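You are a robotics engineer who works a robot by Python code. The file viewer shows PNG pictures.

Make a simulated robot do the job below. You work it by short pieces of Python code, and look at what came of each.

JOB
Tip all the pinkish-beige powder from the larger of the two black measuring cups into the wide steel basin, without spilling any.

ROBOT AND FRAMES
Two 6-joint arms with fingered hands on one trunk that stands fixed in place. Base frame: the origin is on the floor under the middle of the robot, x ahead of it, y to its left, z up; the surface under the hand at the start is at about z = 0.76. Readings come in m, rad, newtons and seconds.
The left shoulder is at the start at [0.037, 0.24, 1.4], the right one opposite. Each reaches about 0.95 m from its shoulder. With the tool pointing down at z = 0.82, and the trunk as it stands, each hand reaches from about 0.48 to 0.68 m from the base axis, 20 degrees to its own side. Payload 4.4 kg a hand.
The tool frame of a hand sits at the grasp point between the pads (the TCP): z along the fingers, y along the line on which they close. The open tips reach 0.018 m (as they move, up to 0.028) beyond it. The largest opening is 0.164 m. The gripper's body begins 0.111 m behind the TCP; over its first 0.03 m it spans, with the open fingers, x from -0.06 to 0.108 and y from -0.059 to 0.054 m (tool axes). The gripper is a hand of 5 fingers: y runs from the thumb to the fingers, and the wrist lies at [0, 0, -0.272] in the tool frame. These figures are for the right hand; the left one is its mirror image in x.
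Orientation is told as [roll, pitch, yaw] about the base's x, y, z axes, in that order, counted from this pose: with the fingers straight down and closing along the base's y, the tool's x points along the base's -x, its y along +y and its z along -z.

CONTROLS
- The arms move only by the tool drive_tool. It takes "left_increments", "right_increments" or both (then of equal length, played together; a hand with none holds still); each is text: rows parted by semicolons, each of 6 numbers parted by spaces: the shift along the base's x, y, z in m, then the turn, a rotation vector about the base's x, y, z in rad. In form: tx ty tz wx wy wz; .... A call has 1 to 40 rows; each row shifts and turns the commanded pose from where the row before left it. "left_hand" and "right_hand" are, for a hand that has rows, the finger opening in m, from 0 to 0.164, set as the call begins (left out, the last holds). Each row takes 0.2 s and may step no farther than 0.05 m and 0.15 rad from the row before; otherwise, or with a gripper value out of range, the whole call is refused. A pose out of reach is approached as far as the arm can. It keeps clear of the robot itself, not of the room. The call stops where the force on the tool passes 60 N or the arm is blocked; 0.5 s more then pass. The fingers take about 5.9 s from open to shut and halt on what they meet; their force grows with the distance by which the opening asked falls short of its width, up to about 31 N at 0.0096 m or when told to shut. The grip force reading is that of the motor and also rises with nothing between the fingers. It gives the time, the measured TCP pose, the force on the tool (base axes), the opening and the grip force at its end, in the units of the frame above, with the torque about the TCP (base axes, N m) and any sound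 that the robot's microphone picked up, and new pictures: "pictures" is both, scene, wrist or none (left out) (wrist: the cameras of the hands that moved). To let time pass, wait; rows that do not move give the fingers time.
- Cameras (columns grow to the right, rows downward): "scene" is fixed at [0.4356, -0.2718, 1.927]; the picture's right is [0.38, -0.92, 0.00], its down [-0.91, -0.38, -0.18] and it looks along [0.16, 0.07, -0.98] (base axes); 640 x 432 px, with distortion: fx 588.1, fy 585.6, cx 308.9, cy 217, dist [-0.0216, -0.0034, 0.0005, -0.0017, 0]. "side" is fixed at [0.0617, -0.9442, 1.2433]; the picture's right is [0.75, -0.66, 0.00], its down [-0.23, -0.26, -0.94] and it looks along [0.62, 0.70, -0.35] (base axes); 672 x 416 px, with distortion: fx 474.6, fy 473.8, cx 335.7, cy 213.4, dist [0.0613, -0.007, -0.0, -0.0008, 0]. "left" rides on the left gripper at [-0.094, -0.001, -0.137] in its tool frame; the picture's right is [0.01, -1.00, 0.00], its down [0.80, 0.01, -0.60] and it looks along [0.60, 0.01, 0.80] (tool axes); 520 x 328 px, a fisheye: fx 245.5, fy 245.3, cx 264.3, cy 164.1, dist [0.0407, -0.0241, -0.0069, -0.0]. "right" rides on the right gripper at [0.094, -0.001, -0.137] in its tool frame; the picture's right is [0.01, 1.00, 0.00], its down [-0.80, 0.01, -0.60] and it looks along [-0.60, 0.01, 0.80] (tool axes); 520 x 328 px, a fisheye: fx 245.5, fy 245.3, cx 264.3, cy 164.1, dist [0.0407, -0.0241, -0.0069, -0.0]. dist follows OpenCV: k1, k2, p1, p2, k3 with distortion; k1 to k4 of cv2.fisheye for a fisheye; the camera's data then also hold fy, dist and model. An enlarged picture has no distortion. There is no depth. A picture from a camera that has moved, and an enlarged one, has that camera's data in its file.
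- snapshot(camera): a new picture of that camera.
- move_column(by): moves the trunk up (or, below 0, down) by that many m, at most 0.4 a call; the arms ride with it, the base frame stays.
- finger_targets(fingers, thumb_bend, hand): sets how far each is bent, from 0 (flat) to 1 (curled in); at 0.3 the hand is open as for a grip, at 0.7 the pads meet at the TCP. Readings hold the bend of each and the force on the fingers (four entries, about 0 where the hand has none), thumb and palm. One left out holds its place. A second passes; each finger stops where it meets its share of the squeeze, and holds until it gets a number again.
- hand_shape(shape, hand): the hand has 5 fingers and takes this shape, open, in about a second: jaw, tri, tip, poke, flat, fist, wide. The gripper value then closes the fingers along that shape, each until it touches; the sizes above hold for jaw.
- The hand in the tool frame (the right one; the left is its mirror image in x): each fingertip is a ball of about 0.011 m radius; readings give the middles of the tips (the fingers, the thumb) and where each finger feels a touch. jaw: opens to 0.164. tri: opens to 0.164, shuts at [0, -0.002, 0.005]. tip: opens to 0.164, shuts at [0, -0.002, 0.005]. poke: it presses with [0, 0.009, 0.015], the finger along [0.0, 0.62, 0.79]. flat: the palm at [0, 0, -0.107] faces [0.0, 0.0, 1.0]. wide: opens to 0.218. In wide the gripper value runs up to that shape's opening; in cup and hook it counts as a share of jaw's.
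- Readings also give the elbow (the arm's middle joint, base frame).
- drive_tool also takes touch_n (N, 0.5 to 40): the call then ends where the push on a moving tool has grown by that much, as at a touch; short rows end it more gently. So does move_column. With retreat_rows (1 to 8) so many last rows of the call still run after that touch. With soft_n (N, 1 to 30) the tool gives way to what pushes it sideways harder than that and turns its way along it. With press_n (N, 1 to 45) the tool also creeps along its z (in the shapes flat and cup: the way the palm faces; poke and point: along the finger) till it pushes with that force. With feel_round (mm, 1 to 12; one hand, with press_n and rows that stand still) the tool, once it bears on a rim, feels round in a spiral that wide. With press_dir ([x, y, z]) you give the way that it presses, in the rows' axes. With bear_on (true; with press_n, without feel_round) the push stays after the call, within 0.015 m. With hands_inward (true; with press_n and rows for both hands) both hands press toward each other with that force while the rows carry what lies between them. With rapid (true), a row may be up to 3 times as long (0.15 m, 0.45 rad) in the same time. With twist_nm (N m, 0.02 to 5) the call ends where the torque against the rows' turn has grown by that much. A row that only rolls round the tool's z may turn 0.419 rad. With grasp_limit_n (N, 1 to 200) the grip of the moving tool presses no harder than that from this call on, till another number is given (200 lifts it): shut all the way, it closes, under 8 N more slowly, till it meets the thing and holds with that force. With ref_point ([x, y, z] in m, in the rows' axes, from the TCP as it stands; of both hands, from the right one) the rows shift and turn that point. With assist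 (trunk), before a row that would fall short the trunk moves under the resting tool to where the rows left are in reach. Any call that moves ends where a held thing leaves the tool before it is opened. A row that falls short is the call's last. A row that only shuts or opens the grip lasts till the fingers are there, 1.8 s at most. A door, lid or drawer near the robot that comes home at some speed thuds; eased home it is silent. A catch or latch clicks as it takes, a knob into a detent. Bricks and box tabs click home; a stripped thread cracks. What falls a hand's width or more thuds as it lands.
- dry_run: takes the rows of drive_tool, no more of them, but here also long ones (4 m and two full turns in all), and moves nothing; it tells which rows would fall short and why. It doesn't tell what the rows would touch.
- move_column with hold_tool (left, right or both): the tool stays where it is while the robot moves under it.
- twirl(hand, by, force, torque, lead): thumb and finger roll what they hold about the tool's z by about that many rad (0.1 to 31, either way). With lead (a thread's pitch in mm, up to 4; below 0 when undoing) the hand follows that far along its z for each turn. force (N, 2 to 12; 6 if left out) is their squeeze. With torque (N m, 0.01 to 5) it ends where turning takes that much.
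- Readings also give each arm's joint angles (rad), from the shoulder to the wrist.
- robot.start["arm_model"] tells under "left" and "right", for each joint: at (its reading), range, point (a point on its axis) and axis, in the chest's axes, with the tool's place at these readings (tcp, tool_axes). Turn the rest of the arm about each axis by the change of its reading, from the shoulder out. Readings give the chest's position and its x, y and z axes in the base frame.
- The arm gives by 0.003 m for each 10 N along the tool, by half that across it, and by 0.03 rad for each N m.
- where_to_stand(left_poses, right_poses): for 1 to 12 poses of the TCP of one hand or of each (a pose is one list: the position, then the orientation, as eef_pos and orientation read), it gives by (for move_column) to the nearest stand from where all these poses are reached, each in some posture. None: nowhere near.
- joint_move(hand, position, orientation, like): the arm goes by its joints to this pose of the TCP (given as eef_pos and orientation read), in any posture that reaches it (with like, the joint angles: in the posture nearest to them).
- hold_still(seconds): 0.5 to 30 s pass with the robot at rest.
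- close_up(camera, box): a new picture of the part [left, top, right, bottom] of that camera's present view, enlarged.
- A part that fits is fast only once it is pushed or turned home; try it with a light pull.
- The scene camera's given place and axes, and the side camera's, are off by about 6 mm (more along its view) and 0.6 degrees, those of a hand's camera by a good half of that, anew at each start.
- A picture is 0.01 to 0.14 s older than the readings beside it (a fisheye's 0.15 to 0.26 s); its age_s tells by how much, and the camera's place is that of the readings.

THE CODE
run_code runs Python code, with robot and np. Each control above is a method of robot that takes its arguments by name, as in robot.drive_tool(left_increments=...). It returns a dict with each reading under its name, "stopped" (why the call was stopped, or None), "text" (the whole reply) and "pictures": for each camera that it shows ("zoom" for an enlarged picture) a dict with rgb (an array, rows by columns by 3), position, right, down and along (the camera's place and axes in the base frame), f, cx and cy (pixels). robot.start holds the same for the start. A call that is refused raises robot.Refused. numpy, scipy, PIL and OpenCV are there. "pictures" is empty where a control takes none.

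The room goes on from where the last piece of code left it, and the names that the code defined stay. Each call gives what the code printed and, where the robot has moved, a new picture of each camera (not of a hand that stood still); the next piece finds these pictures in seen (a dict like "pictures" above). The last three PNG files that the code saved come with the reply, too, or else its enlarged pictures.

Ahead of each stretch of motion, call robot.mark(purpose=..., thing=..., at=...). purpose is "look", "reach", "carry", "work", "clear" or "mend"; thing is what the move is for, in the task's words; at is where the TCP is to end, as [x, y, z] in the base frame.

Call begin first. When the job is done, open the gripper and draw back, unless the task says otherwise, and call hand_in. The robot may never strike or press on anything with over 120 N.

Request:
begin()

```text
The code runs in /workdir/runs/start0.
clock: 0.0
left_eef_pos: [0.6534, 0.242, 1.0001]
left_orientation: [0.002, 0.003, -0.001]
left_contact_force: [0.0, 0.2, 0.5]
left_ft_torque: [-0.01, -0.01, -0.02]
left_gripper_width: 0.1637
left_finger_force: 0.0
left_shape: jaw
left_bend: [0.3, 0.3]
left_finger forces: [0.0, 0.0, 0.0, 0.1, 0.0, 0.1]
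left_fingertips: [[-0.0429, 0.093, 0.0072], [-0.0138, 0.0924, 0.0064], [0.0139, 0.0936, 0.0057], [0.0427, 0.0928, 0.0058], [0.0004, -0.0964, 0.0018]]
left_joint angles: [0.885, 0.241, 0.0, 1.038, 0.276, -1.89, 1.709]
left_elbow: [0.3289, 0.2794, 1.2023]
right_eef_pos: [0.3335, -0.416, 1.1573]
right_orientation: [0.002, 0.003, -0.001]
right_contact_force: [-0.1, -0.4, 0.7]
right_ft_torque: [0.03, 0.01, 0.01]
right_gripper_width: 0.1636
right_finger_force: 0.1
right_shape: jaw
right_bend: [0.3, 0.3]
right_finger forces: [0.0, 0.0, 0.0, 0.0, 0.1, 0.1]
right_fingertips: [[0.0434, 0.0924, 0.0067], [0.0146, 0.0929, 0.0071], [-0.0136, 0.0932, 0.0067], [-0.0441, 0.0935, 0.0078], [0.0006, -0.0959, 0.004]]
right_joint angles: [-0.086, 1.96, 0.0, 2.238, -1.314, 1.264, 2.189]
right_elbow: [0.053, -0.5703, 1.5243]
trunk travel left (down, up): [-0.644, 0.098]
chest position: [0.0078, -0.0024, 1.3914]
chest axes: [[1.0, 0.0002, -0.0078], [-0.0002, 1.0, 0.0018], [0.0078, -0.0018, 1.0]]
at 0 s; pictures: scene, right, left, side
```

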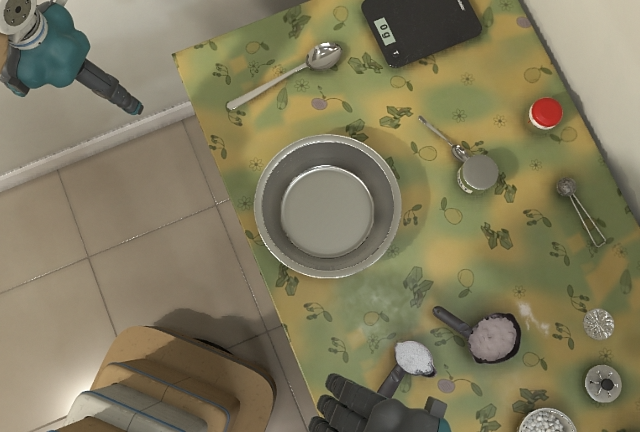

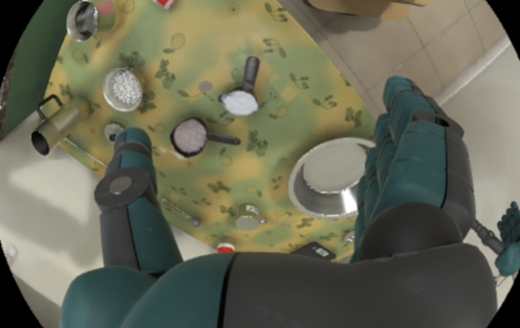

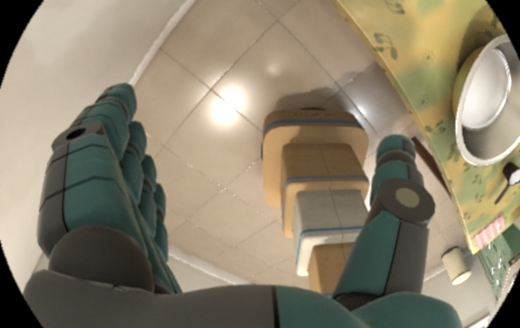

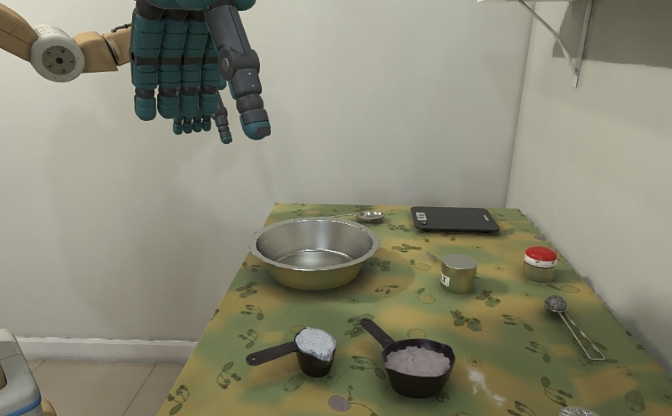

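```python
print(robot.start.keys())
print(robot.start['arm_model'])
for k,v in robot.start['pictures'].items():
    print(k,{a:b for a,b in v.items() if a!='rgb'})
from PIL import Image
z1=robot.close_up(camera='scene',box=[420,285,540,375])
z2=robot.close_up(camera='side',box=[345,305,475,405])
z3=robot.close_up(camera='right',box=[160,100,260,175])
for i,z in enumerate([z1,z2,z3]):
    p=z['pictures']['zoom']; print({a:b for a,b in p.items() if a!='rgb'},p['rgb'].shape)
    Image.fromarray(p['rgb']).save(f'z{i}.png')
```

```text
dict_keys(['stopped', 'text', 'clock', 'left_eef_pos', 'left_orientation', 'left_contact_force', 'left_ft_torque', 'left_gripper_width', 'left_finger_force', 'left_shape', 'left_bend', 'left_finger forces', 'left_fingertips', 'left_joint angles', 'left_elbow', 'right_eef_pos', 'right_orientation', 'right_contact_force', 'right_ft_torque', 'right_gripper_width', 'right_finger_force', 'right_shape', 'right_bend', 'right_finger forces', 'right_fingertips', 'right_joint angles', 'right_elbow', 'trunk travel left (down, up)', 'chest position', 'chest axes', 'pictures', 'arm_model'])
{'left': {'at': [0.88471, 0.24033, 0.0, 1.0376, 0.27646, -1.89054, 1.7092], 'range': [[-1.15192, 2.96706], [-0.40143, 2.56563], [0.0, 0.0], [0.03491, 2.51327], [-2.86234, 2.86234], [-2.00713, 2.00713], [-3.00197, 3.00197]], 'point': [[0.0119, 0.1729, 0.0008], [0.0283, 0.2426, 0.0082], [0.1106, 0.2563, -0.0573], [0.3221, 0.2811, -0.1872], [0.4306, 0.2745, -0.1812], [0.6385, 0.2456, -0.1088], [0.6391, 0.2454, -0.1638]], 'axis': [[0.0017, -0.9559, -0.2938], [0.6293, -0.2273, 0.7432], [0.0, 0.0, 0.0], [-0.0447, -0.9653, -0.2574], [-0.9363, 0.1303, -0.3262], [-0.1381, -0.9904, 0.0007], [-0.0123, 0.0024, 0.9999]], 'slides': [False, False, False, False, False, False, False], 'tcp':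 [0.6418, 0.2449, -0.3808], 'tool_axes': [[-0.9999, 0.0001, -0.0123], [0.0002, 1.0, -0.0024], [0.0123, -0.0024, -0.9999]]}, 'right': {'at': [-0.08552, 1.95966, 0.0, 2.23681, -1.31388, 1.26414, 2.18847], 'range': [[-1.15192, 2.96706], [-0.40143, 2.56563], [0.0, 0.0], [0.03491, 2.51327], [-2.86234, 2.86234], [-2.00713, 2.00713], [-3.00197, 3.00197]], 'point': [[0.0119, -0.1679, 0.0014], [0.0101, -0.2399, 0.0016], [0.0107, -0.338, 0.042], [0.0427, -0.5676, 0.1338], [0.1434, -0.5329, 0.1108], [0.3166, -0.4106, 0.0454], [0.3172, -0.4108, -0.0096]], 'axis': [[-0.0017, -0.9548, 0.2972], [-0.9968, 0.0254, 0.0759], [0.0, 0.0, 0.0], [0.0798, 0.3797, 0.9216], [0.7804, 0.5514, -0.2948], [-0.5795, 0.8149, -0.0098], [0.0118, -0.0037, -0.9999]], 'slides': [False, False, False, False, False, False, False], 'tcp': [0.3198, -0.4116, -0.2266], 'tool_axes': [[-0.9999, -0.0005, -0.0118], [-0.0005, 1.0, -0.0037], [0.0118, -0.0037, -0.9999]]}}
scene {'position': array([ 0.4356, -0.2718,  1.927 ]), 'right': array([ 0.3828, -0.9238,  0.    ]), 'down': array([-0.9091, -0.3767, -0.1779]), 'along': array([ 0.1643,  0.0681, -0.9841]), 'f': 588.1, 'cx': 308.9, 'cy': 217.0, 'fy': 585.6, 'dist': array([-0.0216, -0.0034,  0.0005, -0.0017,  0.    ]), 'model': 'radial', 'age_s': 0.095}
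right {'position': array([ 0.2402, -0.4179,  1.2958]), 'right': array([-0.0138,  0.9999,  0.001 ]), 'down': array([0.8021, 0.0105, 0.5971]), 'along': array([ 0.597 ,  0.0091, -0.8022]), 'f': 245.5, 'cx': 264.3, 'cy': 164.1, 'fy': 245.3, 'dist': array([ 0.0407, -0.0241, -0.0069, -0.    ]), 'model': 'fisheye', 'age_s': 0.205}
left {'position': array([0.7482, 0.241 , 1.1379]), 'right': array([-0.0122, -0.9999, -0.0035]), 'down': array([-0.7996,  0.0077,  0.6005]), 'along': array([-0.6005,  0.0102, -0.7996]), 'f': 245.5, 'cx': 264.3, 'cy': 164.1, 'fy': 245.3, 'dist': array([ 0.0407, -0.0241, -0.0069, -0.    ]), 'model': 'fisheye', 'age_s': 0.247}
side {'position': array([ 0.0617, -0.9442,  1.2433]), 'right': array([ 0.7486, -0.663 ,  0.    ]), 'down': array([-0.2306, -0.2604, -0.9376]), 'along': array([ 0.6216,  0.7019, -0.3478]), 'f': 474.6, 'cx': 335.7, 'cy': 213.4, 'fy': 473.8, 'dist': array([ 0.0613, -0.007 , -0.    , -0.0008,  0.    ]), 'model': 'radial', 'age_s': 0.088}
{'position': array([ 0.4356, -0.2718,  1.927 ]), 'right': array([ 0.3828, -0.9238,  0.    ]), 'down': array([-0.9091, -0.3767, -0.1779]), 'along': array([ 0.1643,  0.0681, -0.9841]), 'f': 2806.6, 'cx': -501.1, 'cy': -326.4, 'age_s': 0.095} (435, 640, 3)
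{'position': array([ 0.0617, -0.9442,  1.2433]), 'right': array([ 0.7486, -0.663 ,  0.    ]), 'down': array([-0.2306, -0.2604, -0.9376]), 'along': array([ 0.6216,  0.7019, -0.3478]), 'f': 1994.7, 'cx': 25.7, 'cy': -383.1, 'age_s': 0.088} (416, 672, 3)
{'position': array([ 0.2402, -0.4179,  1.2958]), 'right': array([-0.0138,  0.9999,  0.001 ]), 'down': array([0.8021, 0.0105, 0.5971]), 'along': array([ 0.597 ,  0.0091, -0.8022]), 'f': 1176.4, 'cx': 540.2, 'cy': 398.6, 'age_s': 0.205} (520, 520, 3)
at 0 s; pictures: z0.png, z1.png, z2.png
```

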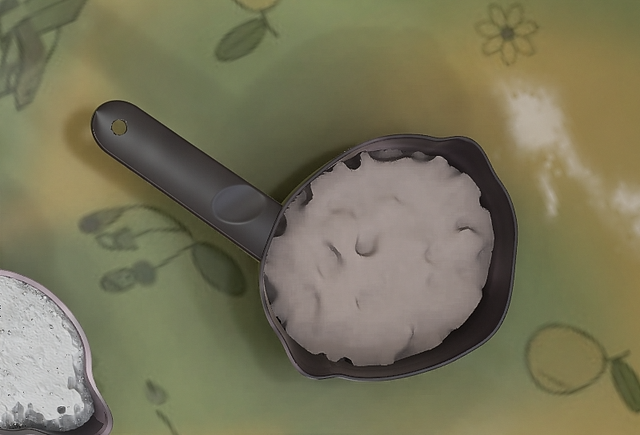

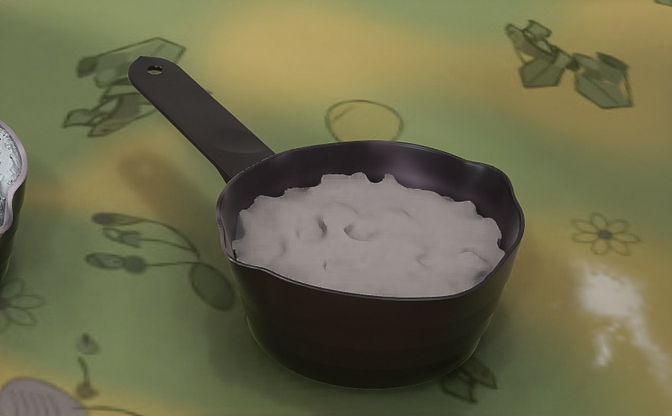

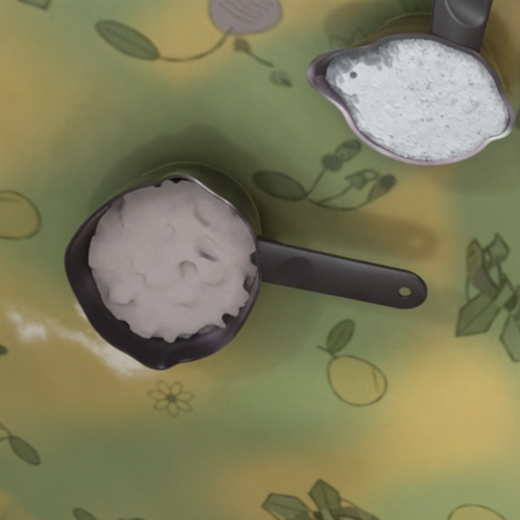

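```python
import cv2
from scipy.spatial.transform import Rotation as Rot
def ray(p,uv):
    u,v=uv
    if 'dist' in p:
        K=np.array([[p['f'],0,p['cx']],[0,p['fy'],p['cy']],[0,0,1.]])
        pt=np.array([[[u,v]]],float)
        x,y=(cv2.fisheye.undistortPoints(pt,K,np.array(p['dist'],float)) if p['model']=='fisheye' else cv2.undistortPoints(pt,K,np.array(p['dist'],float)))[0,0]
    else:
        x=(u-p['cx'])/p['f'];y=(v-p['cy'])/p['f']
    d=p['along']+x*p['right']+y*p['down']
    return np.array(p['position']),d/np.linalg.norm(d)
def tri(obs):
    A=np.zeros((3,3));b=np.zeros(3);rs=[ray(p,uv) for p,uv in obs]
    for o,d in rs:
        M=np.eye(3)-np.outer(d,d);A+=M;b+=M@o
    X=np.linalg.solve(A,b)
    return X.round(4),[round(float(np.linalg.norm(np.cross(X-o,d))),4) for o,d in rs]
def onz(p,uv,z):
    o,d=ray(p,uv);return o+d*(z-o[2])/d[2]
def proj(p,X):
    X=np.atleast_2d(X)-p['position']
    c=np.stack([X@p['right'],X@p['down'],X@p['along']],1)
    if 'dist' in p:
        K=np.array([[p['f'],0,p['cx']],[0,p['fy'],p['cy']],[0,0,1.]])
        if p['model']=='fisheye':
            return cv2.fisheye.projectPoints(c[None],np.zeros(3),np.zeros(3),K,np.array(p['dist'],float))[0][0]
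        return cv2.projectPoints(c,np.zeros(3),np.zeros(3),K,np.array(p['dist'],float))[0][:,0]
    return np.stack([p['f']*c[:,0]/c[:,2]+p['cx'],p['f']*c[:,1]/c[:,2]+p['cy']],1)
Z=[z['pictures']['zoom'] for z in (z1,z2,z3)]
S=robot.start['pictures']
for n,uvs in dict(hole=[(119,127),(155,69),(404,291)],spoutfar=[(476,141),(506,171),(161,369)],spoutnear=[(305,378),(228,261),(181,176)],hbaseR=[(282,206),(275,153),(262,284)],hbaseL=[(261,261),(229,181),(260,238)]).items():
    print(n,tri(list(zip(Z,uvs))),tri(list(zip(Z,uvs))[:2]))
z4=robot.close_up(camera='scene',box=[230,120,430,290])
z5=robot.close_up(camera='side',box=[235,200,395,305])
z6=robot.close_up(camera='side',box=[230,290,480,416])
for i,z in enumerate([z4,z5,z6]):
    Image.fromarray(z['pictures']['zoom']['rgb']).save(f'z{i}.png')
```

```text
hole (array([ 0.5427, -0.4826,  0.809 ]), [0.0084, 0.0039, 0.0048]) (array([ 0.5432, -0.4847,  0.8119]), [0.0059, 0.0059])
spoutfar (array([ 0.5921, -0.6114,  0.8076]), [0.0102, 0.0042, 0.0065]) (array([ 0.5914, -0.6143,  0.8125]), [0.0068, 0.0068])
spoutnear (array([ 0.4808, -0.5806,  0.81  ]), [0.0091, 0.0051, 0.0044]) (array([ 0.4802, -0.5831,  0.8131]), [0.0068, 0.0068])
hbaseR (array([ 0.5382, -0.5507,  0.8096]), [0.0093, 0.0054, 0.0042]) (array([ 0.5381, -0.5528,  0.8124]), [0.0072, 0.0072])
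hbaseL (array([ 0.5148, -0.5498,  0.8079]), [0.0103, 0.0054, 0.0053]) (array([ 0.5149, -0.5524,  0.8115]), [0.0076, 0.0076])
at 0 s; pictures: z0.png, z1.png, z2.png
```

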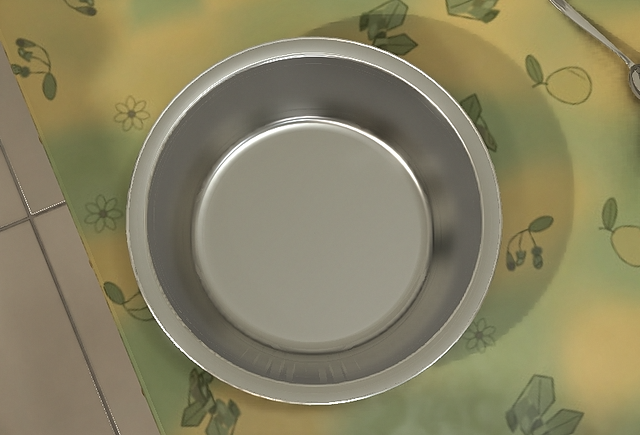

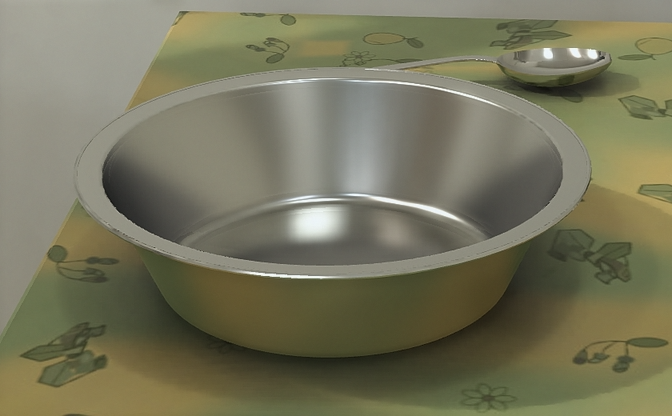

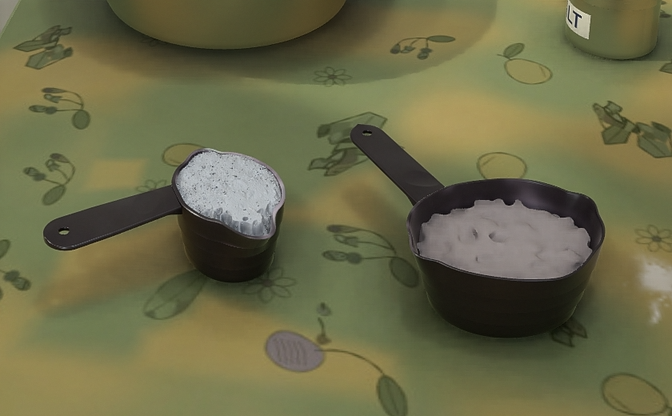

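```python
z7=robot.close_up(camera='scene',box=[300,220,640,432])
z8=robot.close_up(camera='right',box=[60,20,300,240])
z9=robot.close_up(camera='side',box=[100,0,320,160])
for i,z in enumerate([z7,z8,z9]):
    im=Image.fromarray(z['pictures']['zoom']['rgb']); im.resize((im.width*2,im.height*2),Image.LANCZOS).save(f'z{i}.png')
```

```text
at 0 s; pictures: z0.png, z1.png, z2.png
```

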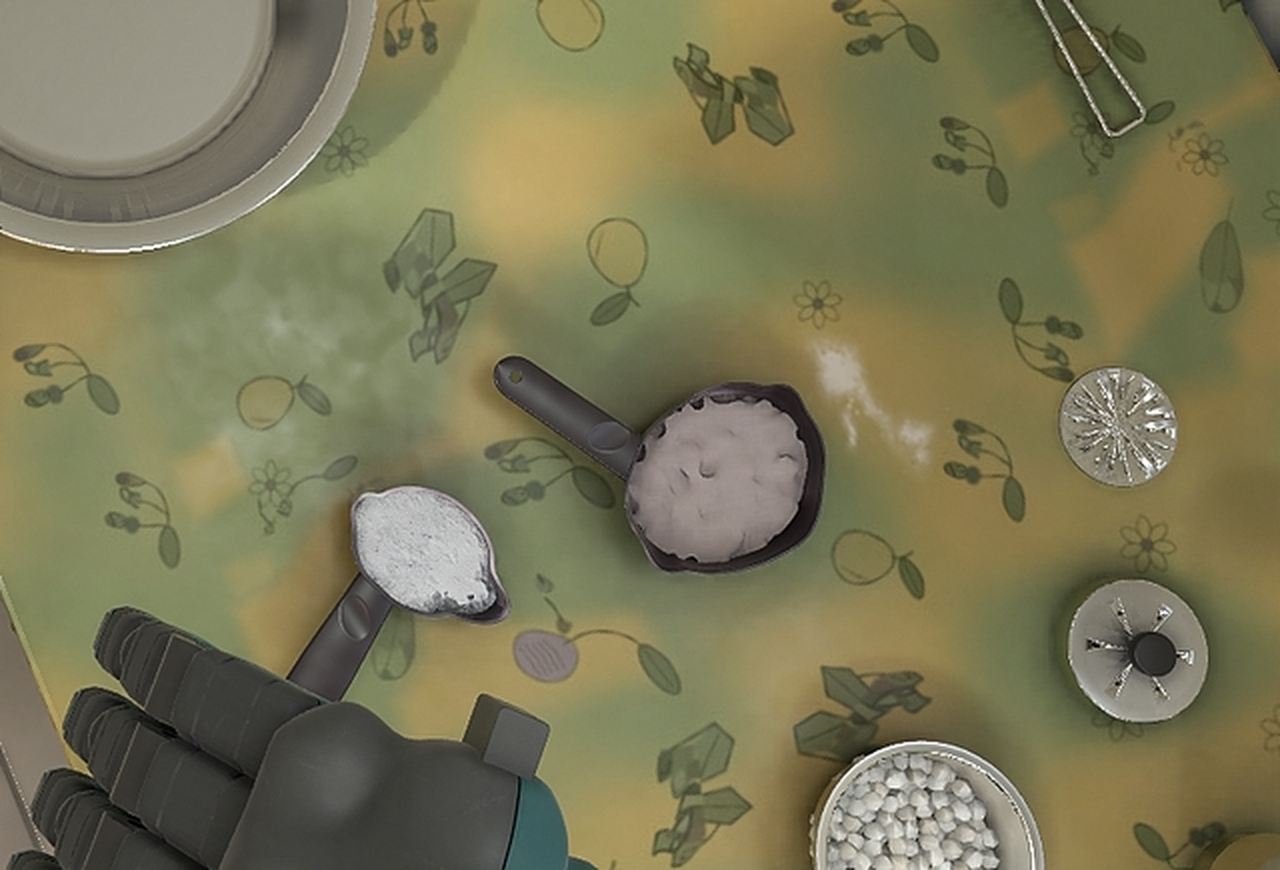

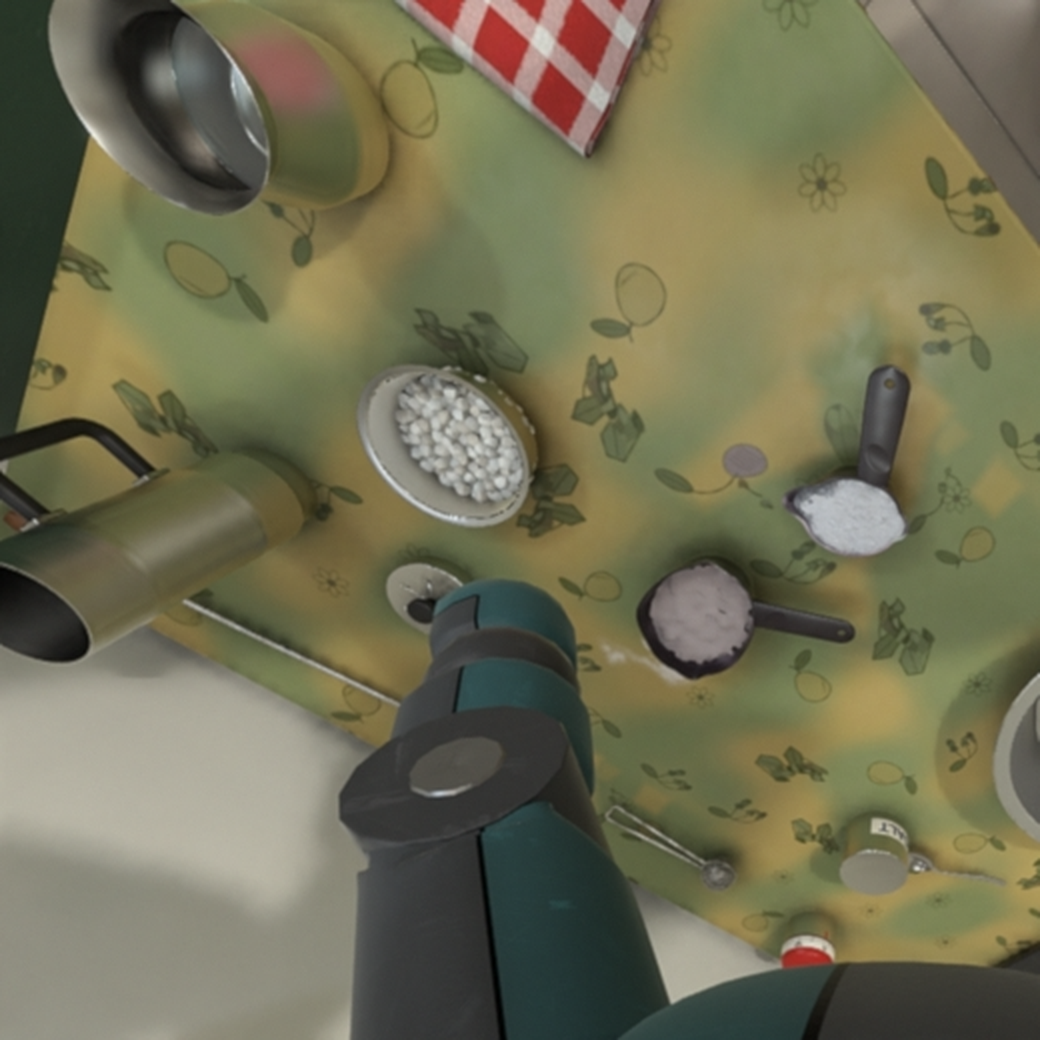

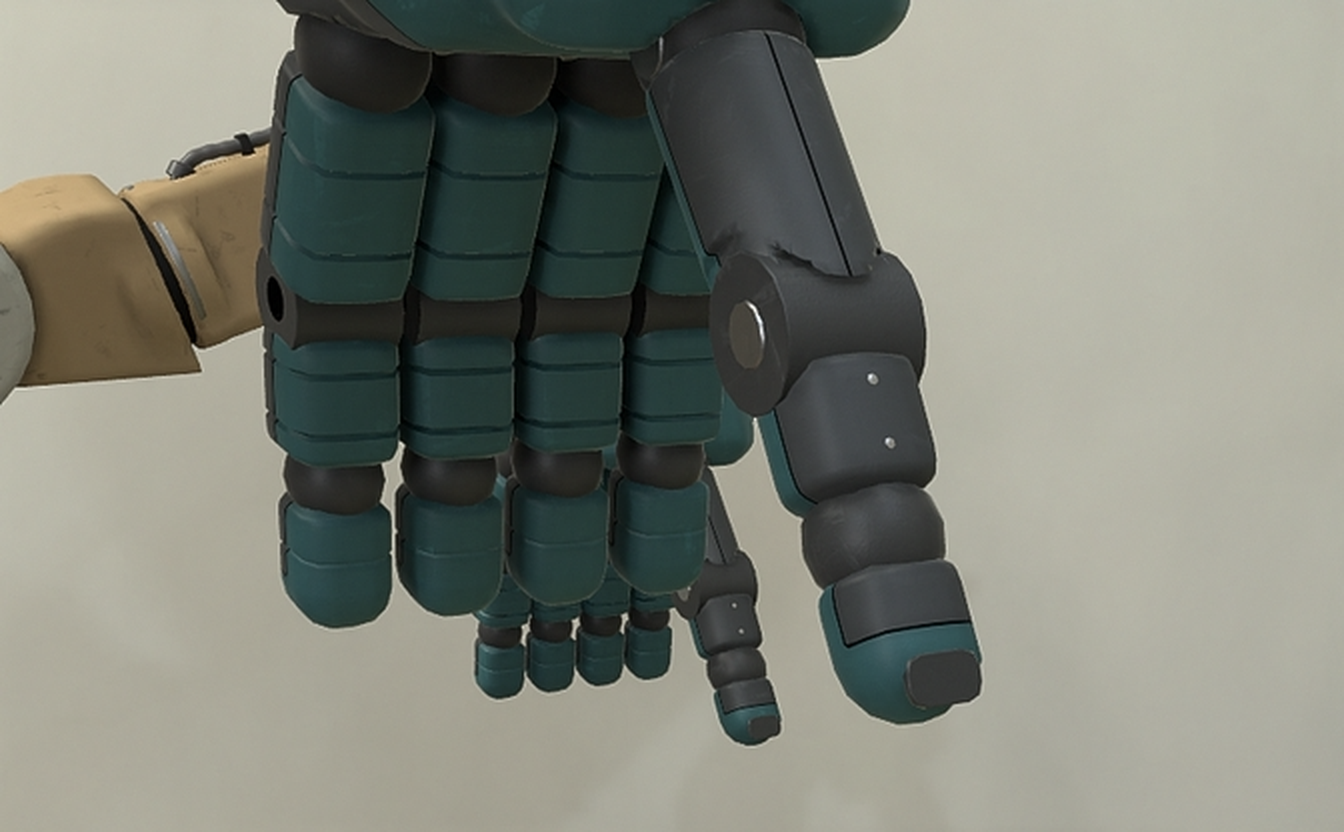

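```python
def topdown(p,z=0.76,xr=(0.15,1.1),yr=(-1.0,0.1),res=0.001):
    xs=np.arange(xr[1],xr[0],-res);ys=np.arange(yr[1],yr[0],-res)
    Y,X=np.meshgrid(ys,xs)
    P=np.stack([X.ravel(),Y.ravel(),np.full(X.size,z)],1)
    c=P-p['position'];c=np.stack([c@p['right'],c@p['down'],c@p['along']],1)
    x=c[:,0]/c[:,2];y=c[:,1]/c[:,2]
    if 'dist' in p:
        d=p['dist']
        if p['model']=='fisheye':
            r=np.hypot(x,y);t=np.arctan(r);td=t*(1+d[0]*t**2+d[1]*t**4+d[2]*t**6+d[3]*t**8);x,y=x*td/r,y*td/r
        else:
            r2=x*x+y*y;k=1+d[0]*r2+d[1]*r2**2
            x,y=x*k+2*d[2]*x*y+d[3]*(r2+2*x*x),y*k+d[2]*(r2+2*y*y)+2*d[3]*x*y
        u=p['f']*x+p['cx'];v=p['fy']*y+p['cy']
    else: u=p['f']*x+p['cx'];v=p['f']*y+p['cy']
    u[c[:,2]<0]=-99
    return cv2.remap(p['rgb'],u.reshape(X.shape).astype('f4'),v.reshape(X.shape).astype('f4'),cv2.INTER_CUBIC)
def mosaic(cam,boxes,**kw):
    out=None
    for b in boxes:
        p=robot.close_up(camera=cam,box=b)['pictures']['zoom']
        t=topdown(p,**kw)
        m=cv2.erode((t.sum(2)>0).astype('u1'),np.ones((7,7)))>0
        if out is None: out=np.zeros_like(t)
        out[m]=t[m]
    return out
T={}
T['scene']=mosaic('scene',[[160,0,420,220],[380,0,640,220],[160,210,420,432],[380,210,640,432]])
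T['side']=mosaic('side',[[220,190,420,320],[380,190,600,320],[150,290,350,416],[320,290,520,416],[470,290,672,416]])
T['right']=mosaic('right',[[50,0,200,150],[180,0,330,150],[130,130,280,280],[240,60,390,210],[230,140,370,280]])
for i,k in enumerate(T): Image.fromarray(T[k]).save(f'z{i}.png')
```

```text
at 0 s; pictures: z0.png, z1.png, z2.png
```

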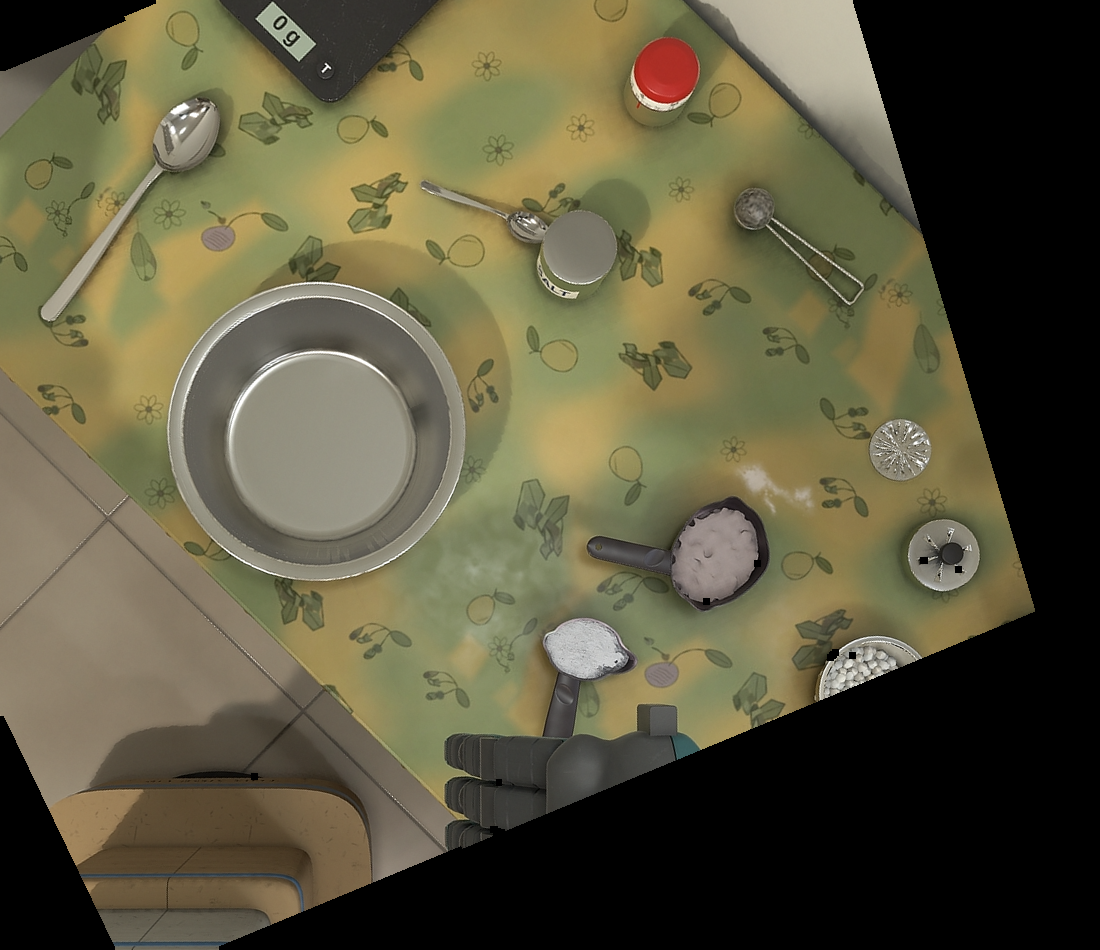

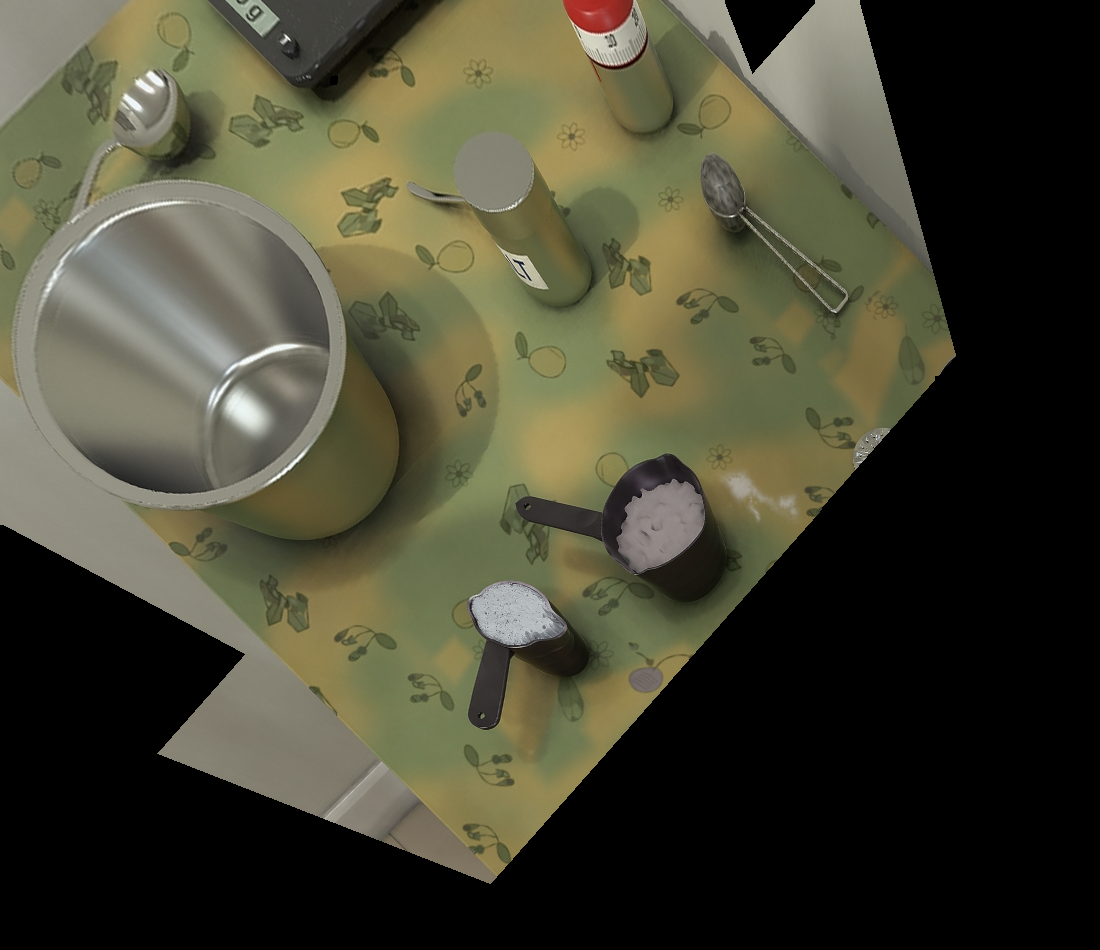

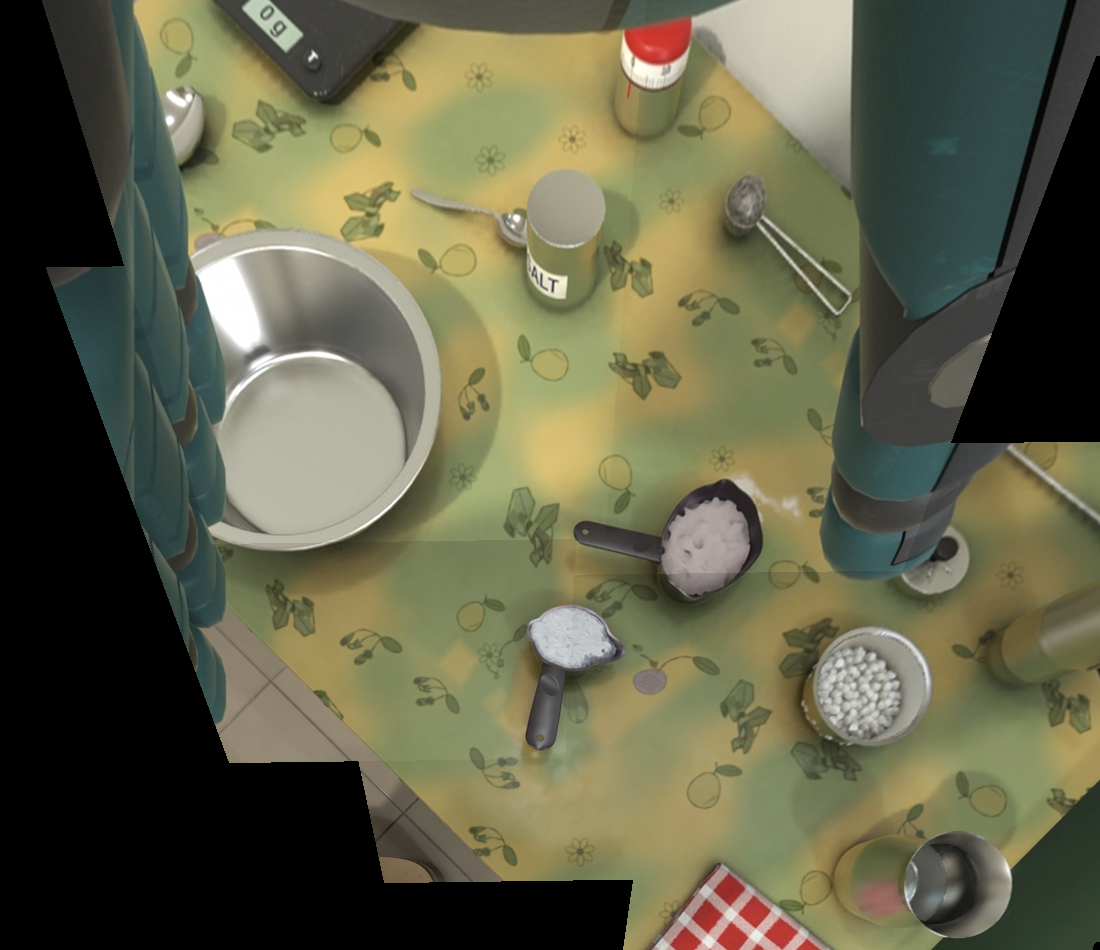

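```python
from scipy.optimize import least_squares
def hp(im):
    g=cv2.cvtColor(im,cv2.COLOR_RGB2GRAY).astype('f4');return cv2.GaussianBlur(g,(0,0),1)-cv2.GaussianBlur(g,(0,0),5)
H={k:hp(T[k]) for k in T}
feats=[(479,76),(572,139),(671,201),(352,137),(268,128),(370,210),(450,260),(708,305),(772,355),(645,372),(545,360),(473,393),(461,476),(721,458),(290,607),(368,644),(436,694),(650,680),(178,42),(708,116),(494,768),(492,845)]
def px2w(u,v): return np.array([1.1-v*0.001,0.1-u*0.001,0.76])
obs=[]
for i,(u,v) in enumerate(feats):
    r=20;t=H['right'][v-r:v+r+1,u-r:u+r+1]
    obs.append((i,'right',px2w(u,v)))
    for k in ('scene','side'):
        s=20
        m=cv2.matchTemplate(H[k][v-r-s:v+r+s+1,u-r-s:u+r+s+1],t,cv2.TM_CCOEFF_NORMED)
        _,mx,_,(a,b)=cv2.minMaxLoc(m)
        if mx>0.6 and 0<a<2*s and 0<b<2*s:
            da=0.5*(m[b,a-1]-m[b,a+1])/(m[b,a-1]-2*mx+m[b,a+1]);db=0.5*(m[b-1,a]-m[b+1,a])/(m[b-1,a]-2*mx+m[b+1,a])
            obs.append((i,k,px2w(u+a+da-s,v+b+db-s)));print(i,k,round(mx,2),round(a+da-s,1),round(b+db-s,1))
cams=['scene','side','right']
extra=[[(119,127),(155,69),(404,291)]]
# fingertip centres in side zoom (2x)
P9=z9['pictures']['zoom']
R0=np.diag([-1.,1,-1])
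def toolR(o): return Rot.from_euler('xyz',o).as_matrix()@R0
st=robot.start
tipsR=np.array(st['right_eef_pos'])+np.array(st['right_fingertips'])@toolR(st['right_orientation']).T
tipsL=np.array(st['left_eef_pos'])+np.array(st['left_fingertips'])@toolR(st['left_orientation']).T
print((proj(P9,tipsR)*2).round(),(proj(P9,tipsL)*2).round())
def res(x):
    cp=x[:18].reshape(3,6);zt=x[18];pts=x[19:19+2*len(feats)].reshape(-1,2);E=x[19+2*len(feats):].reshape(-1,3)
    out=[]
    for i,k,W in obs:
        j=cams.index(k);o=S[k]['position'];d=W-o;d/=np.linalg.norm(d)
        d=Rot.from_rotvec(cp[j,3:]).apply(d);X=np.r_[pts[i],zt]-o-cp[j,:3]
        out+=list(np.cross(X,d)/0.0005)
    for e,uvs in zip(E,extra):
        for j,uv in enumerate(uvs):
            o,d=ray(Z[j],uv);d=Rot.from_rotvec(cp[j,3:]).apply(d);out+=list(np.cross(e-o-cp[j,:3],d)/0.0005)
    for j in range(3):
        s=1 if j<2 else 0.55
        out+=list(cp[j,:3]/(0.004*s))+list(cp[j,3:]/(0.006*s))
    out.append((zt-0.76)/0.005)
    return np.array(out)
x0=np.r_[np.zeros(18),0.76,np.array([px2w(*f)[:2] for f in feats]).ravel(),0.54,-0.48,0.81]
sol=least_squares(res,x0);CP=sol.x[:18].reshape(3,6);ZT=sol.x[18]
print(CP.round(4),ZT,sol.x[-3:],np.sqrt(np.mean(sol.fun**2)))
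def fix(p,cam):
    j=cams.index(cam);q=dict(p);Rr=Rot.from_rotvec(CP[j,3:])
    q['position']=p['position']+CP[j,:3]
    for k in('right','down','along'): q[k]=Rr.apply(np.array(p[k]))
    return q
ZF=[fix(p,c) for p,c in zip(Z,cams)]
for n,uvs in dict(hole=[(119,127),(155,69),(404,291)],spoutfar=[(476,141),(506,171),(161,369)],spoutnear=[(305,378),(228,261),(181,176)],hbaseR=[(282,206),(275,153),(262,284)],hbaseL=[(261,261),(229,181),(260,238)]).items():
    print(n,tri(list(zip(ZF,uvs))))
```

```text
0 scene 0.93 7.5 -10.9
0 side 0.95 -0.9 -3.4
1 scene 0.93 8.6 -11.4
1 side 0.96 -0.8 -2.7
2 scene 0.95 9.9 -11.7
2 side 0.96 -0.8 -1.9
3 scene 0.96 7.0 -9.1
3 side 0.96 -2.0 -4.4
4 scene 0.96 6.6 -8.1
4 side 0.97 -2.6 -5.1
5 scene 0.96 7.4 -8.7
5 side 0.96 -2.6 -4.3
6 scene 0.97 8.0 -9.1
6 side 0.95 -2.4 -3.7
7 scene 0.98 10.8 -11.0
7 side 0.98 -1.3 -1.9
8 scene 0.98 11.9 -10.9
8 side 0.97 -1.3 -1.3
9 scene 0.98 10.2 -9.9
9 side 0.99 -2.0 -2.2
10 scene 0.97 9.2 -9.1
10 side 0.97 -2.6 -3.0
11 scene 0.96 8.8 -8.3
11 side 0.98 -3.2 -3.4
12 side 0.93 -3.6 -3.1
13 scene 0.68 11.6 -9.2
13 side 0.66 -2.1 -1.5
14 scene 0.88 9.0 -5.5
14 side 0.98 -6.0 -4.4
15 scene 0.98 9.4 -5.9
15 side 0.99 -5.7 -3.7
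16 scene 0.99 9.9 -5.9
16 side 0.98 -5.6 -3.3
17 scene 0.98 11.8 -7.0
18 scene 0.95 5.9 -7.7
18 side 0.95 -2.7 -5.9
19 scene 0.94 10.1 -13.0
19 side 0.95 0.0 -1.6
20 side 0.96 -5.7 -2.7
21 side 0.93 -6.4 -2.6
[[339. 587.]
 [452. 577.]
 [556. 565.]
 [664. 558.]
 [907. 660.]] [[648. 666.]
 [599. 671.]
 [550. 676.]
 [500. 682.]
 [748. 719.]]
[[-0.002   0.0008 -0.0032  0.0079  0.0019 -0.005 ]
 [-0.     -0.004  -0.     -0.0032 -0.0023  0.0038]
 [ 0.0006  0.001   0.001  -0.0015 -0.0006 -0.0004]] 0.7596601852200614 [ 0.54271922 -0.47965656  0.80560735] 0.19656694554697537
hole (array([ 0.5427, -0.4797,  0.8056]), [0.0001, 0.0002, 0.0003])
spoutfar (array([ 0.5912, -0.609 ,  0.8056]), [0.002, 0.001, 0.0025])
spoutnear (array([ 0.4805, -0.578 ,  0.8065]), [0.0009, 0.0008, 0.0015])
hbaseR (array([ 0.5379, -0.5481,  0.8066]), [0.0006, 0.001, 0.0008])
hbaseL (array([ 0.5146, -0.5471,  0.8046]), [0.0016, 0.0009, 0.0009])
at 0 s; pictures: none, as the robot has not moved
```

```python
ims=[topdown(p,z=0.807,xr=(0.45,0.62),yr=(-0.67,-0.45),res=0.0004) for p in ZF]
def w2(x,y): return (int(round((-0.45-y)/0.0004)),int(round((0.62-x)/0.0004)))
for im in ims:
    for x in np.arange(0.46,0.62,0.02):
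        cv2.line(im,w2(x,-0.45),w2(x,-0.67),(0,255,255),1);cv2.putText(im,f'{x:.2f}',w2(x,-0.45),0,0.4,(255,255,255))
    for y in np.arange(-0.66,-0.45,0.02):
        cv2.line(im,w2(0.45,y),w2(0.62,y),(0,255,255),1);cv2.putText(im,f'{y:.2f}',w2(0.612,y),0,0.4,(255,255,255))
Image.fromarray(np.vstack(ims)).save('z0.png')
B1=fix(z4['pictures']['zoom'],'scene');B2=fix(z5['pictures']['zoom'],'side')
p1=[(127,225),(314,38),(501,222),(320,404),(182,92),(447,350)]
p2=[(75,180),(591,172),(330,67),(320,278),(160,254),(500,250)]
def rb(x):
    return [np.linalg.norm(onz(p,uv,x[2])[:2]-x[:2])-x[3] for p,l in ((B1,p1),(B2,p2[:4])) for uv in l]
s=least_squares(rb,[0.65,-0.22,0.83,0.14]);print(s.x,s.fun)
za=robot.close_up(camera='side',box=[355,310,465,402])['pictures']['zoom']
ZA=fix(za,'side')
im=Image.fromarray(za['rgb']).point(lambda v:int(255*(v/255)**0.6)); im.resize((im.width*2,im.height*2),Image.LANCZOS).save('z1.png')
zb=robot.close_up(camera='left',box=[440,110,520,230])['pictures']['zoom']
Image.fromarray(zb['rgb']).save('z2.png')
```

```text
[ 0.64993203 -0.21207103  0.83147978  0.13950277] [ 8.25236757e-05 -4.61764519e-04 -5.85637030e-04 -4.51387141e-04
 -7.80728575e-04 -6.99945714e-04 -3.50243011e-04  3.06473275e-04
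  1.33436578e-03  1.60634326e-03]
at 0 s; pictures: z0.png, z1.png, z2.png
```

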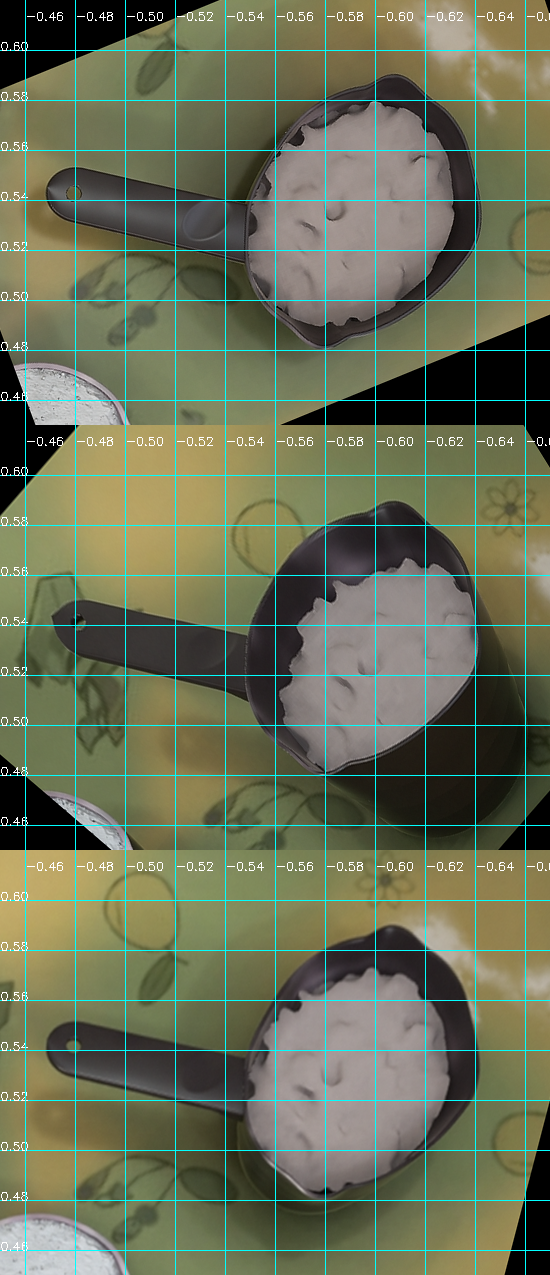

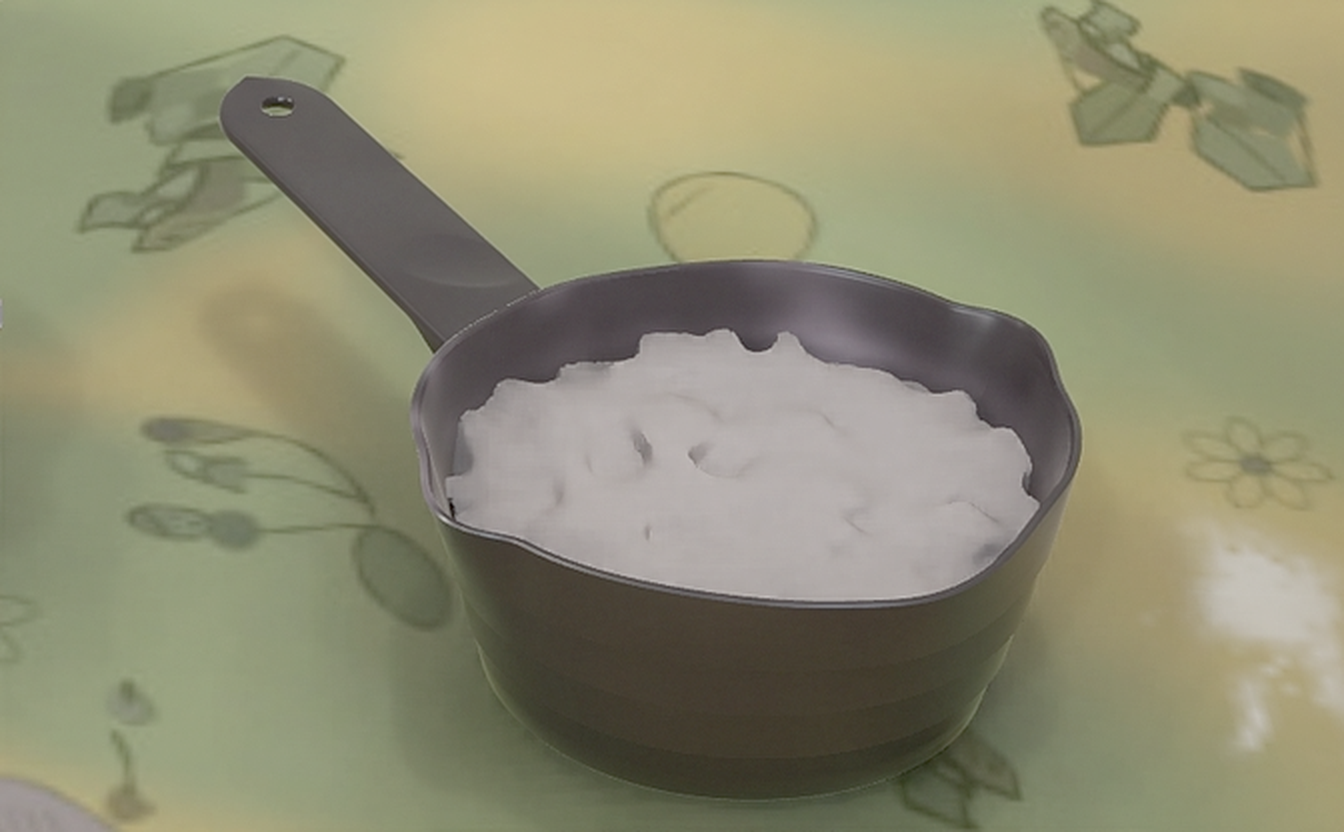

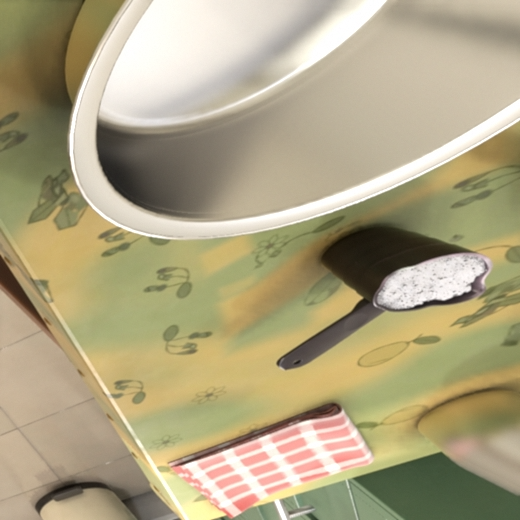

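```python
def grid(ps,z,xr,yr,res=0.0004,stack=np.hstack):
    ims=[topdown(p,z=z,xr=xr,yr=yr,res=res) for p in ps]
    w=lambda x,y:(int(round((yr[1]-y)/res)),int(round((xr[1]-x)/res)))
    for im in ims:
        for x in np.arange(np.ceil(xr[0]/0.02)*0.02,xr[1],0.02):
            cv2.line(im,w(x,yr[1]),w(x,yr[0]),(0,255,255),1);cv2.putText(im,f'{x:.2f}',w(x,yr[1]),0,0.4,(255,255,255))
        for y in np.arange(np.ceil(yr[0]/0.02)*0.02,yr[1],0.02):
            cv2.line(im,w(xr[0],y),w(xr[1],y),(0,255,255),1);cv2.putText(im,f'{y:.2f}',w(xr[1]-0.008,y),0,0.4,(255,255,255))
    return stack(ims)
a=fix(robot.close_up(camera='scene',box=[370,290,500,400])['pictures']['zoom'],'scene')
b=fix(z6['pictures']['zoom'],'side')
c=fix(robot.close_up(camera='right',box=[180,70,275,165])['pictures']['zoom'],'right')
Image.fromarray(grid([a,b,c],0.807,(0.40,0.58),(-0.59,-0.42))).save('z0.png')
SF={k:fix(S[k],k) for k in cams}
print('wall',onz(SF['scene'],(190,117),0),onz(SF['scene'],(0,192),0),'table corner',onz(SF['scene'],(173,54),0.76))
AM=st['arm_model']['right']
CA=np.array(st['chest axes']).T;CPOS=np.array(st['chest position'])
def fk(q,dz=0):
    Rr=np.eye(3);t=np.zeros(3);pts=[]
    for i in range(7):
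        ax=np.array(AM['axis'][i]);pt=np.array(AM['point'][i])
        pts.append(Rr@pt+t)
        if i==2: continue
        Ri=cv2.Rodrigues(ax/np.linalg.norm(ax)*(q[i]-AM['at'][i]))[0]
        t=t+Rr@(pt-Ri@pt);Rr=Rr@Ri
    o=CPOS+[0,0,dz]
    return o+CA@(Rr@np.array(AM['tcp'])+t),CA@Rr@np.array(AM['tool_axes']).T,o+np.array(pts)@CA.T
print(fk(st['right_joint angles']))
idx=[0,1,3,4,5,6];rng=np.array(AM['range'])[idx]
def ik(p,R,q0,dz=0):
    def f(x):
        q=np.zeros(7);q[idx]=x;P,RR,_=fk(q,dz)
        return np.r_[P-p,0.3*cv2.Rodrigues(RR@R.T)[0].ravel()]
    s=least_squares(f,np.clip(np.array(q0)[idx],rng[:,0]+1e-3,rng[:,1]-1e-3),bounds=(rng[:,0],rng[:,1]),max_nfev=60)
    q=np.zeros(7);q[idx]=s.x;return q,np.linalg.norm(s.fun)
h=np.array([0.208,0.978,0]);h/=np.linalg.norm(h);e=np.cross(h,[0,0,1.]);up=np.array([0,0,1.])
def Rg(alpha): return Rot.from_rotvec(h*np.radians(alpha)).as_matrix()@np.stack([-h,-e,-up],1)
print(Rg(15))
rs=np.random.default_rng(0)
for al in (5,15):
  for dz in (0,-0.1,-0.15,-0.2,-0.3):
    sols=[]
    for k in range(14):
        q0=np.zeros(7);q0[idx]=rs.uniform(rng[:,0],rng[:,1])
        if k==0:q0=st['right_joint angles']
        q,er=ik(np.array([0.54,-0.498,0.815]),Rg(al),q0,dz)
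        if er<1e-3 and not any(np.abs(q-s).max()<0.05 for s in sols): sols.append(q);print(al,dz,k==0,q.round(2),fk(q,dz)[2][3].round(2))
```

```text
wall [0.92299649 0.38737564 0.        ] [0.43875914 0.87507567 0.        ] table corner [0.84513435 0.21940301 0.76      ]
(array([ 0.32549135, -0.41330625,  1.16137291]), array([[-0.99999415, -0.00122033,  0.0032667 ],
       [-0.00116959,  1.00000559, -0.00214155],
       [-0.00326565, -0.00214092, -1.00000088]]), array([[ 0.0197445 , -0.17030014,  1.39240496],
       [ 0.01795029, -0.24230061,  1.39249025],
       [ 0.0188927 , -0.34045967,  1.43274184],
       [ 0.05167121, -0.57019131,  1.52394155],
       [ 0.15212884, -0.53533655,  1.50011819],
       [ 0.32461265, -0.41273016,  1.43340025],
       [ 0.32474327, -0.41284449,  1.37839513]]))
[[-2.08026213e-01 -9.44794510e-01 -2.53156926e-01]
 [-9.78123251e-01  2.00937892e-01  5.38411458e-02]
 [ 9.22466816e-18  2.58819045e-01 -9.65925826e-01]]
5 0 True [ 0.66  0.55  0.    0.6  -2.64  1.44 -0.08] [ 0.27 -0.4   1.18]
5 -0.1 True [ 0.59  0.64  0.    0.98 -2.56  1.74  0.04] [ 0.24 -0.43  1.08]
5 -0.15 True [ 0.61  0.69  0.    1.09 -2.51  1.86  0.09] [ 0.24 -0.44  1.05]
5 -0.2 True [ 0.64  0.74  0.    1.16 -2.46  1.96  0.12] [ 0.25 -0.46  1.01]
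15 -0.1 True [ 0.83  0.6   0.    0.53 -2.67  1.74 -0.1 ] [ 0.31 -0.4   1.14]
15 -0.15 True [ 0.8   0.65  0.    0.72 -2.62  1.89 -0.04] [ 0.3  -0.42  1.08]
at 0 s; pictures: z0.png
```

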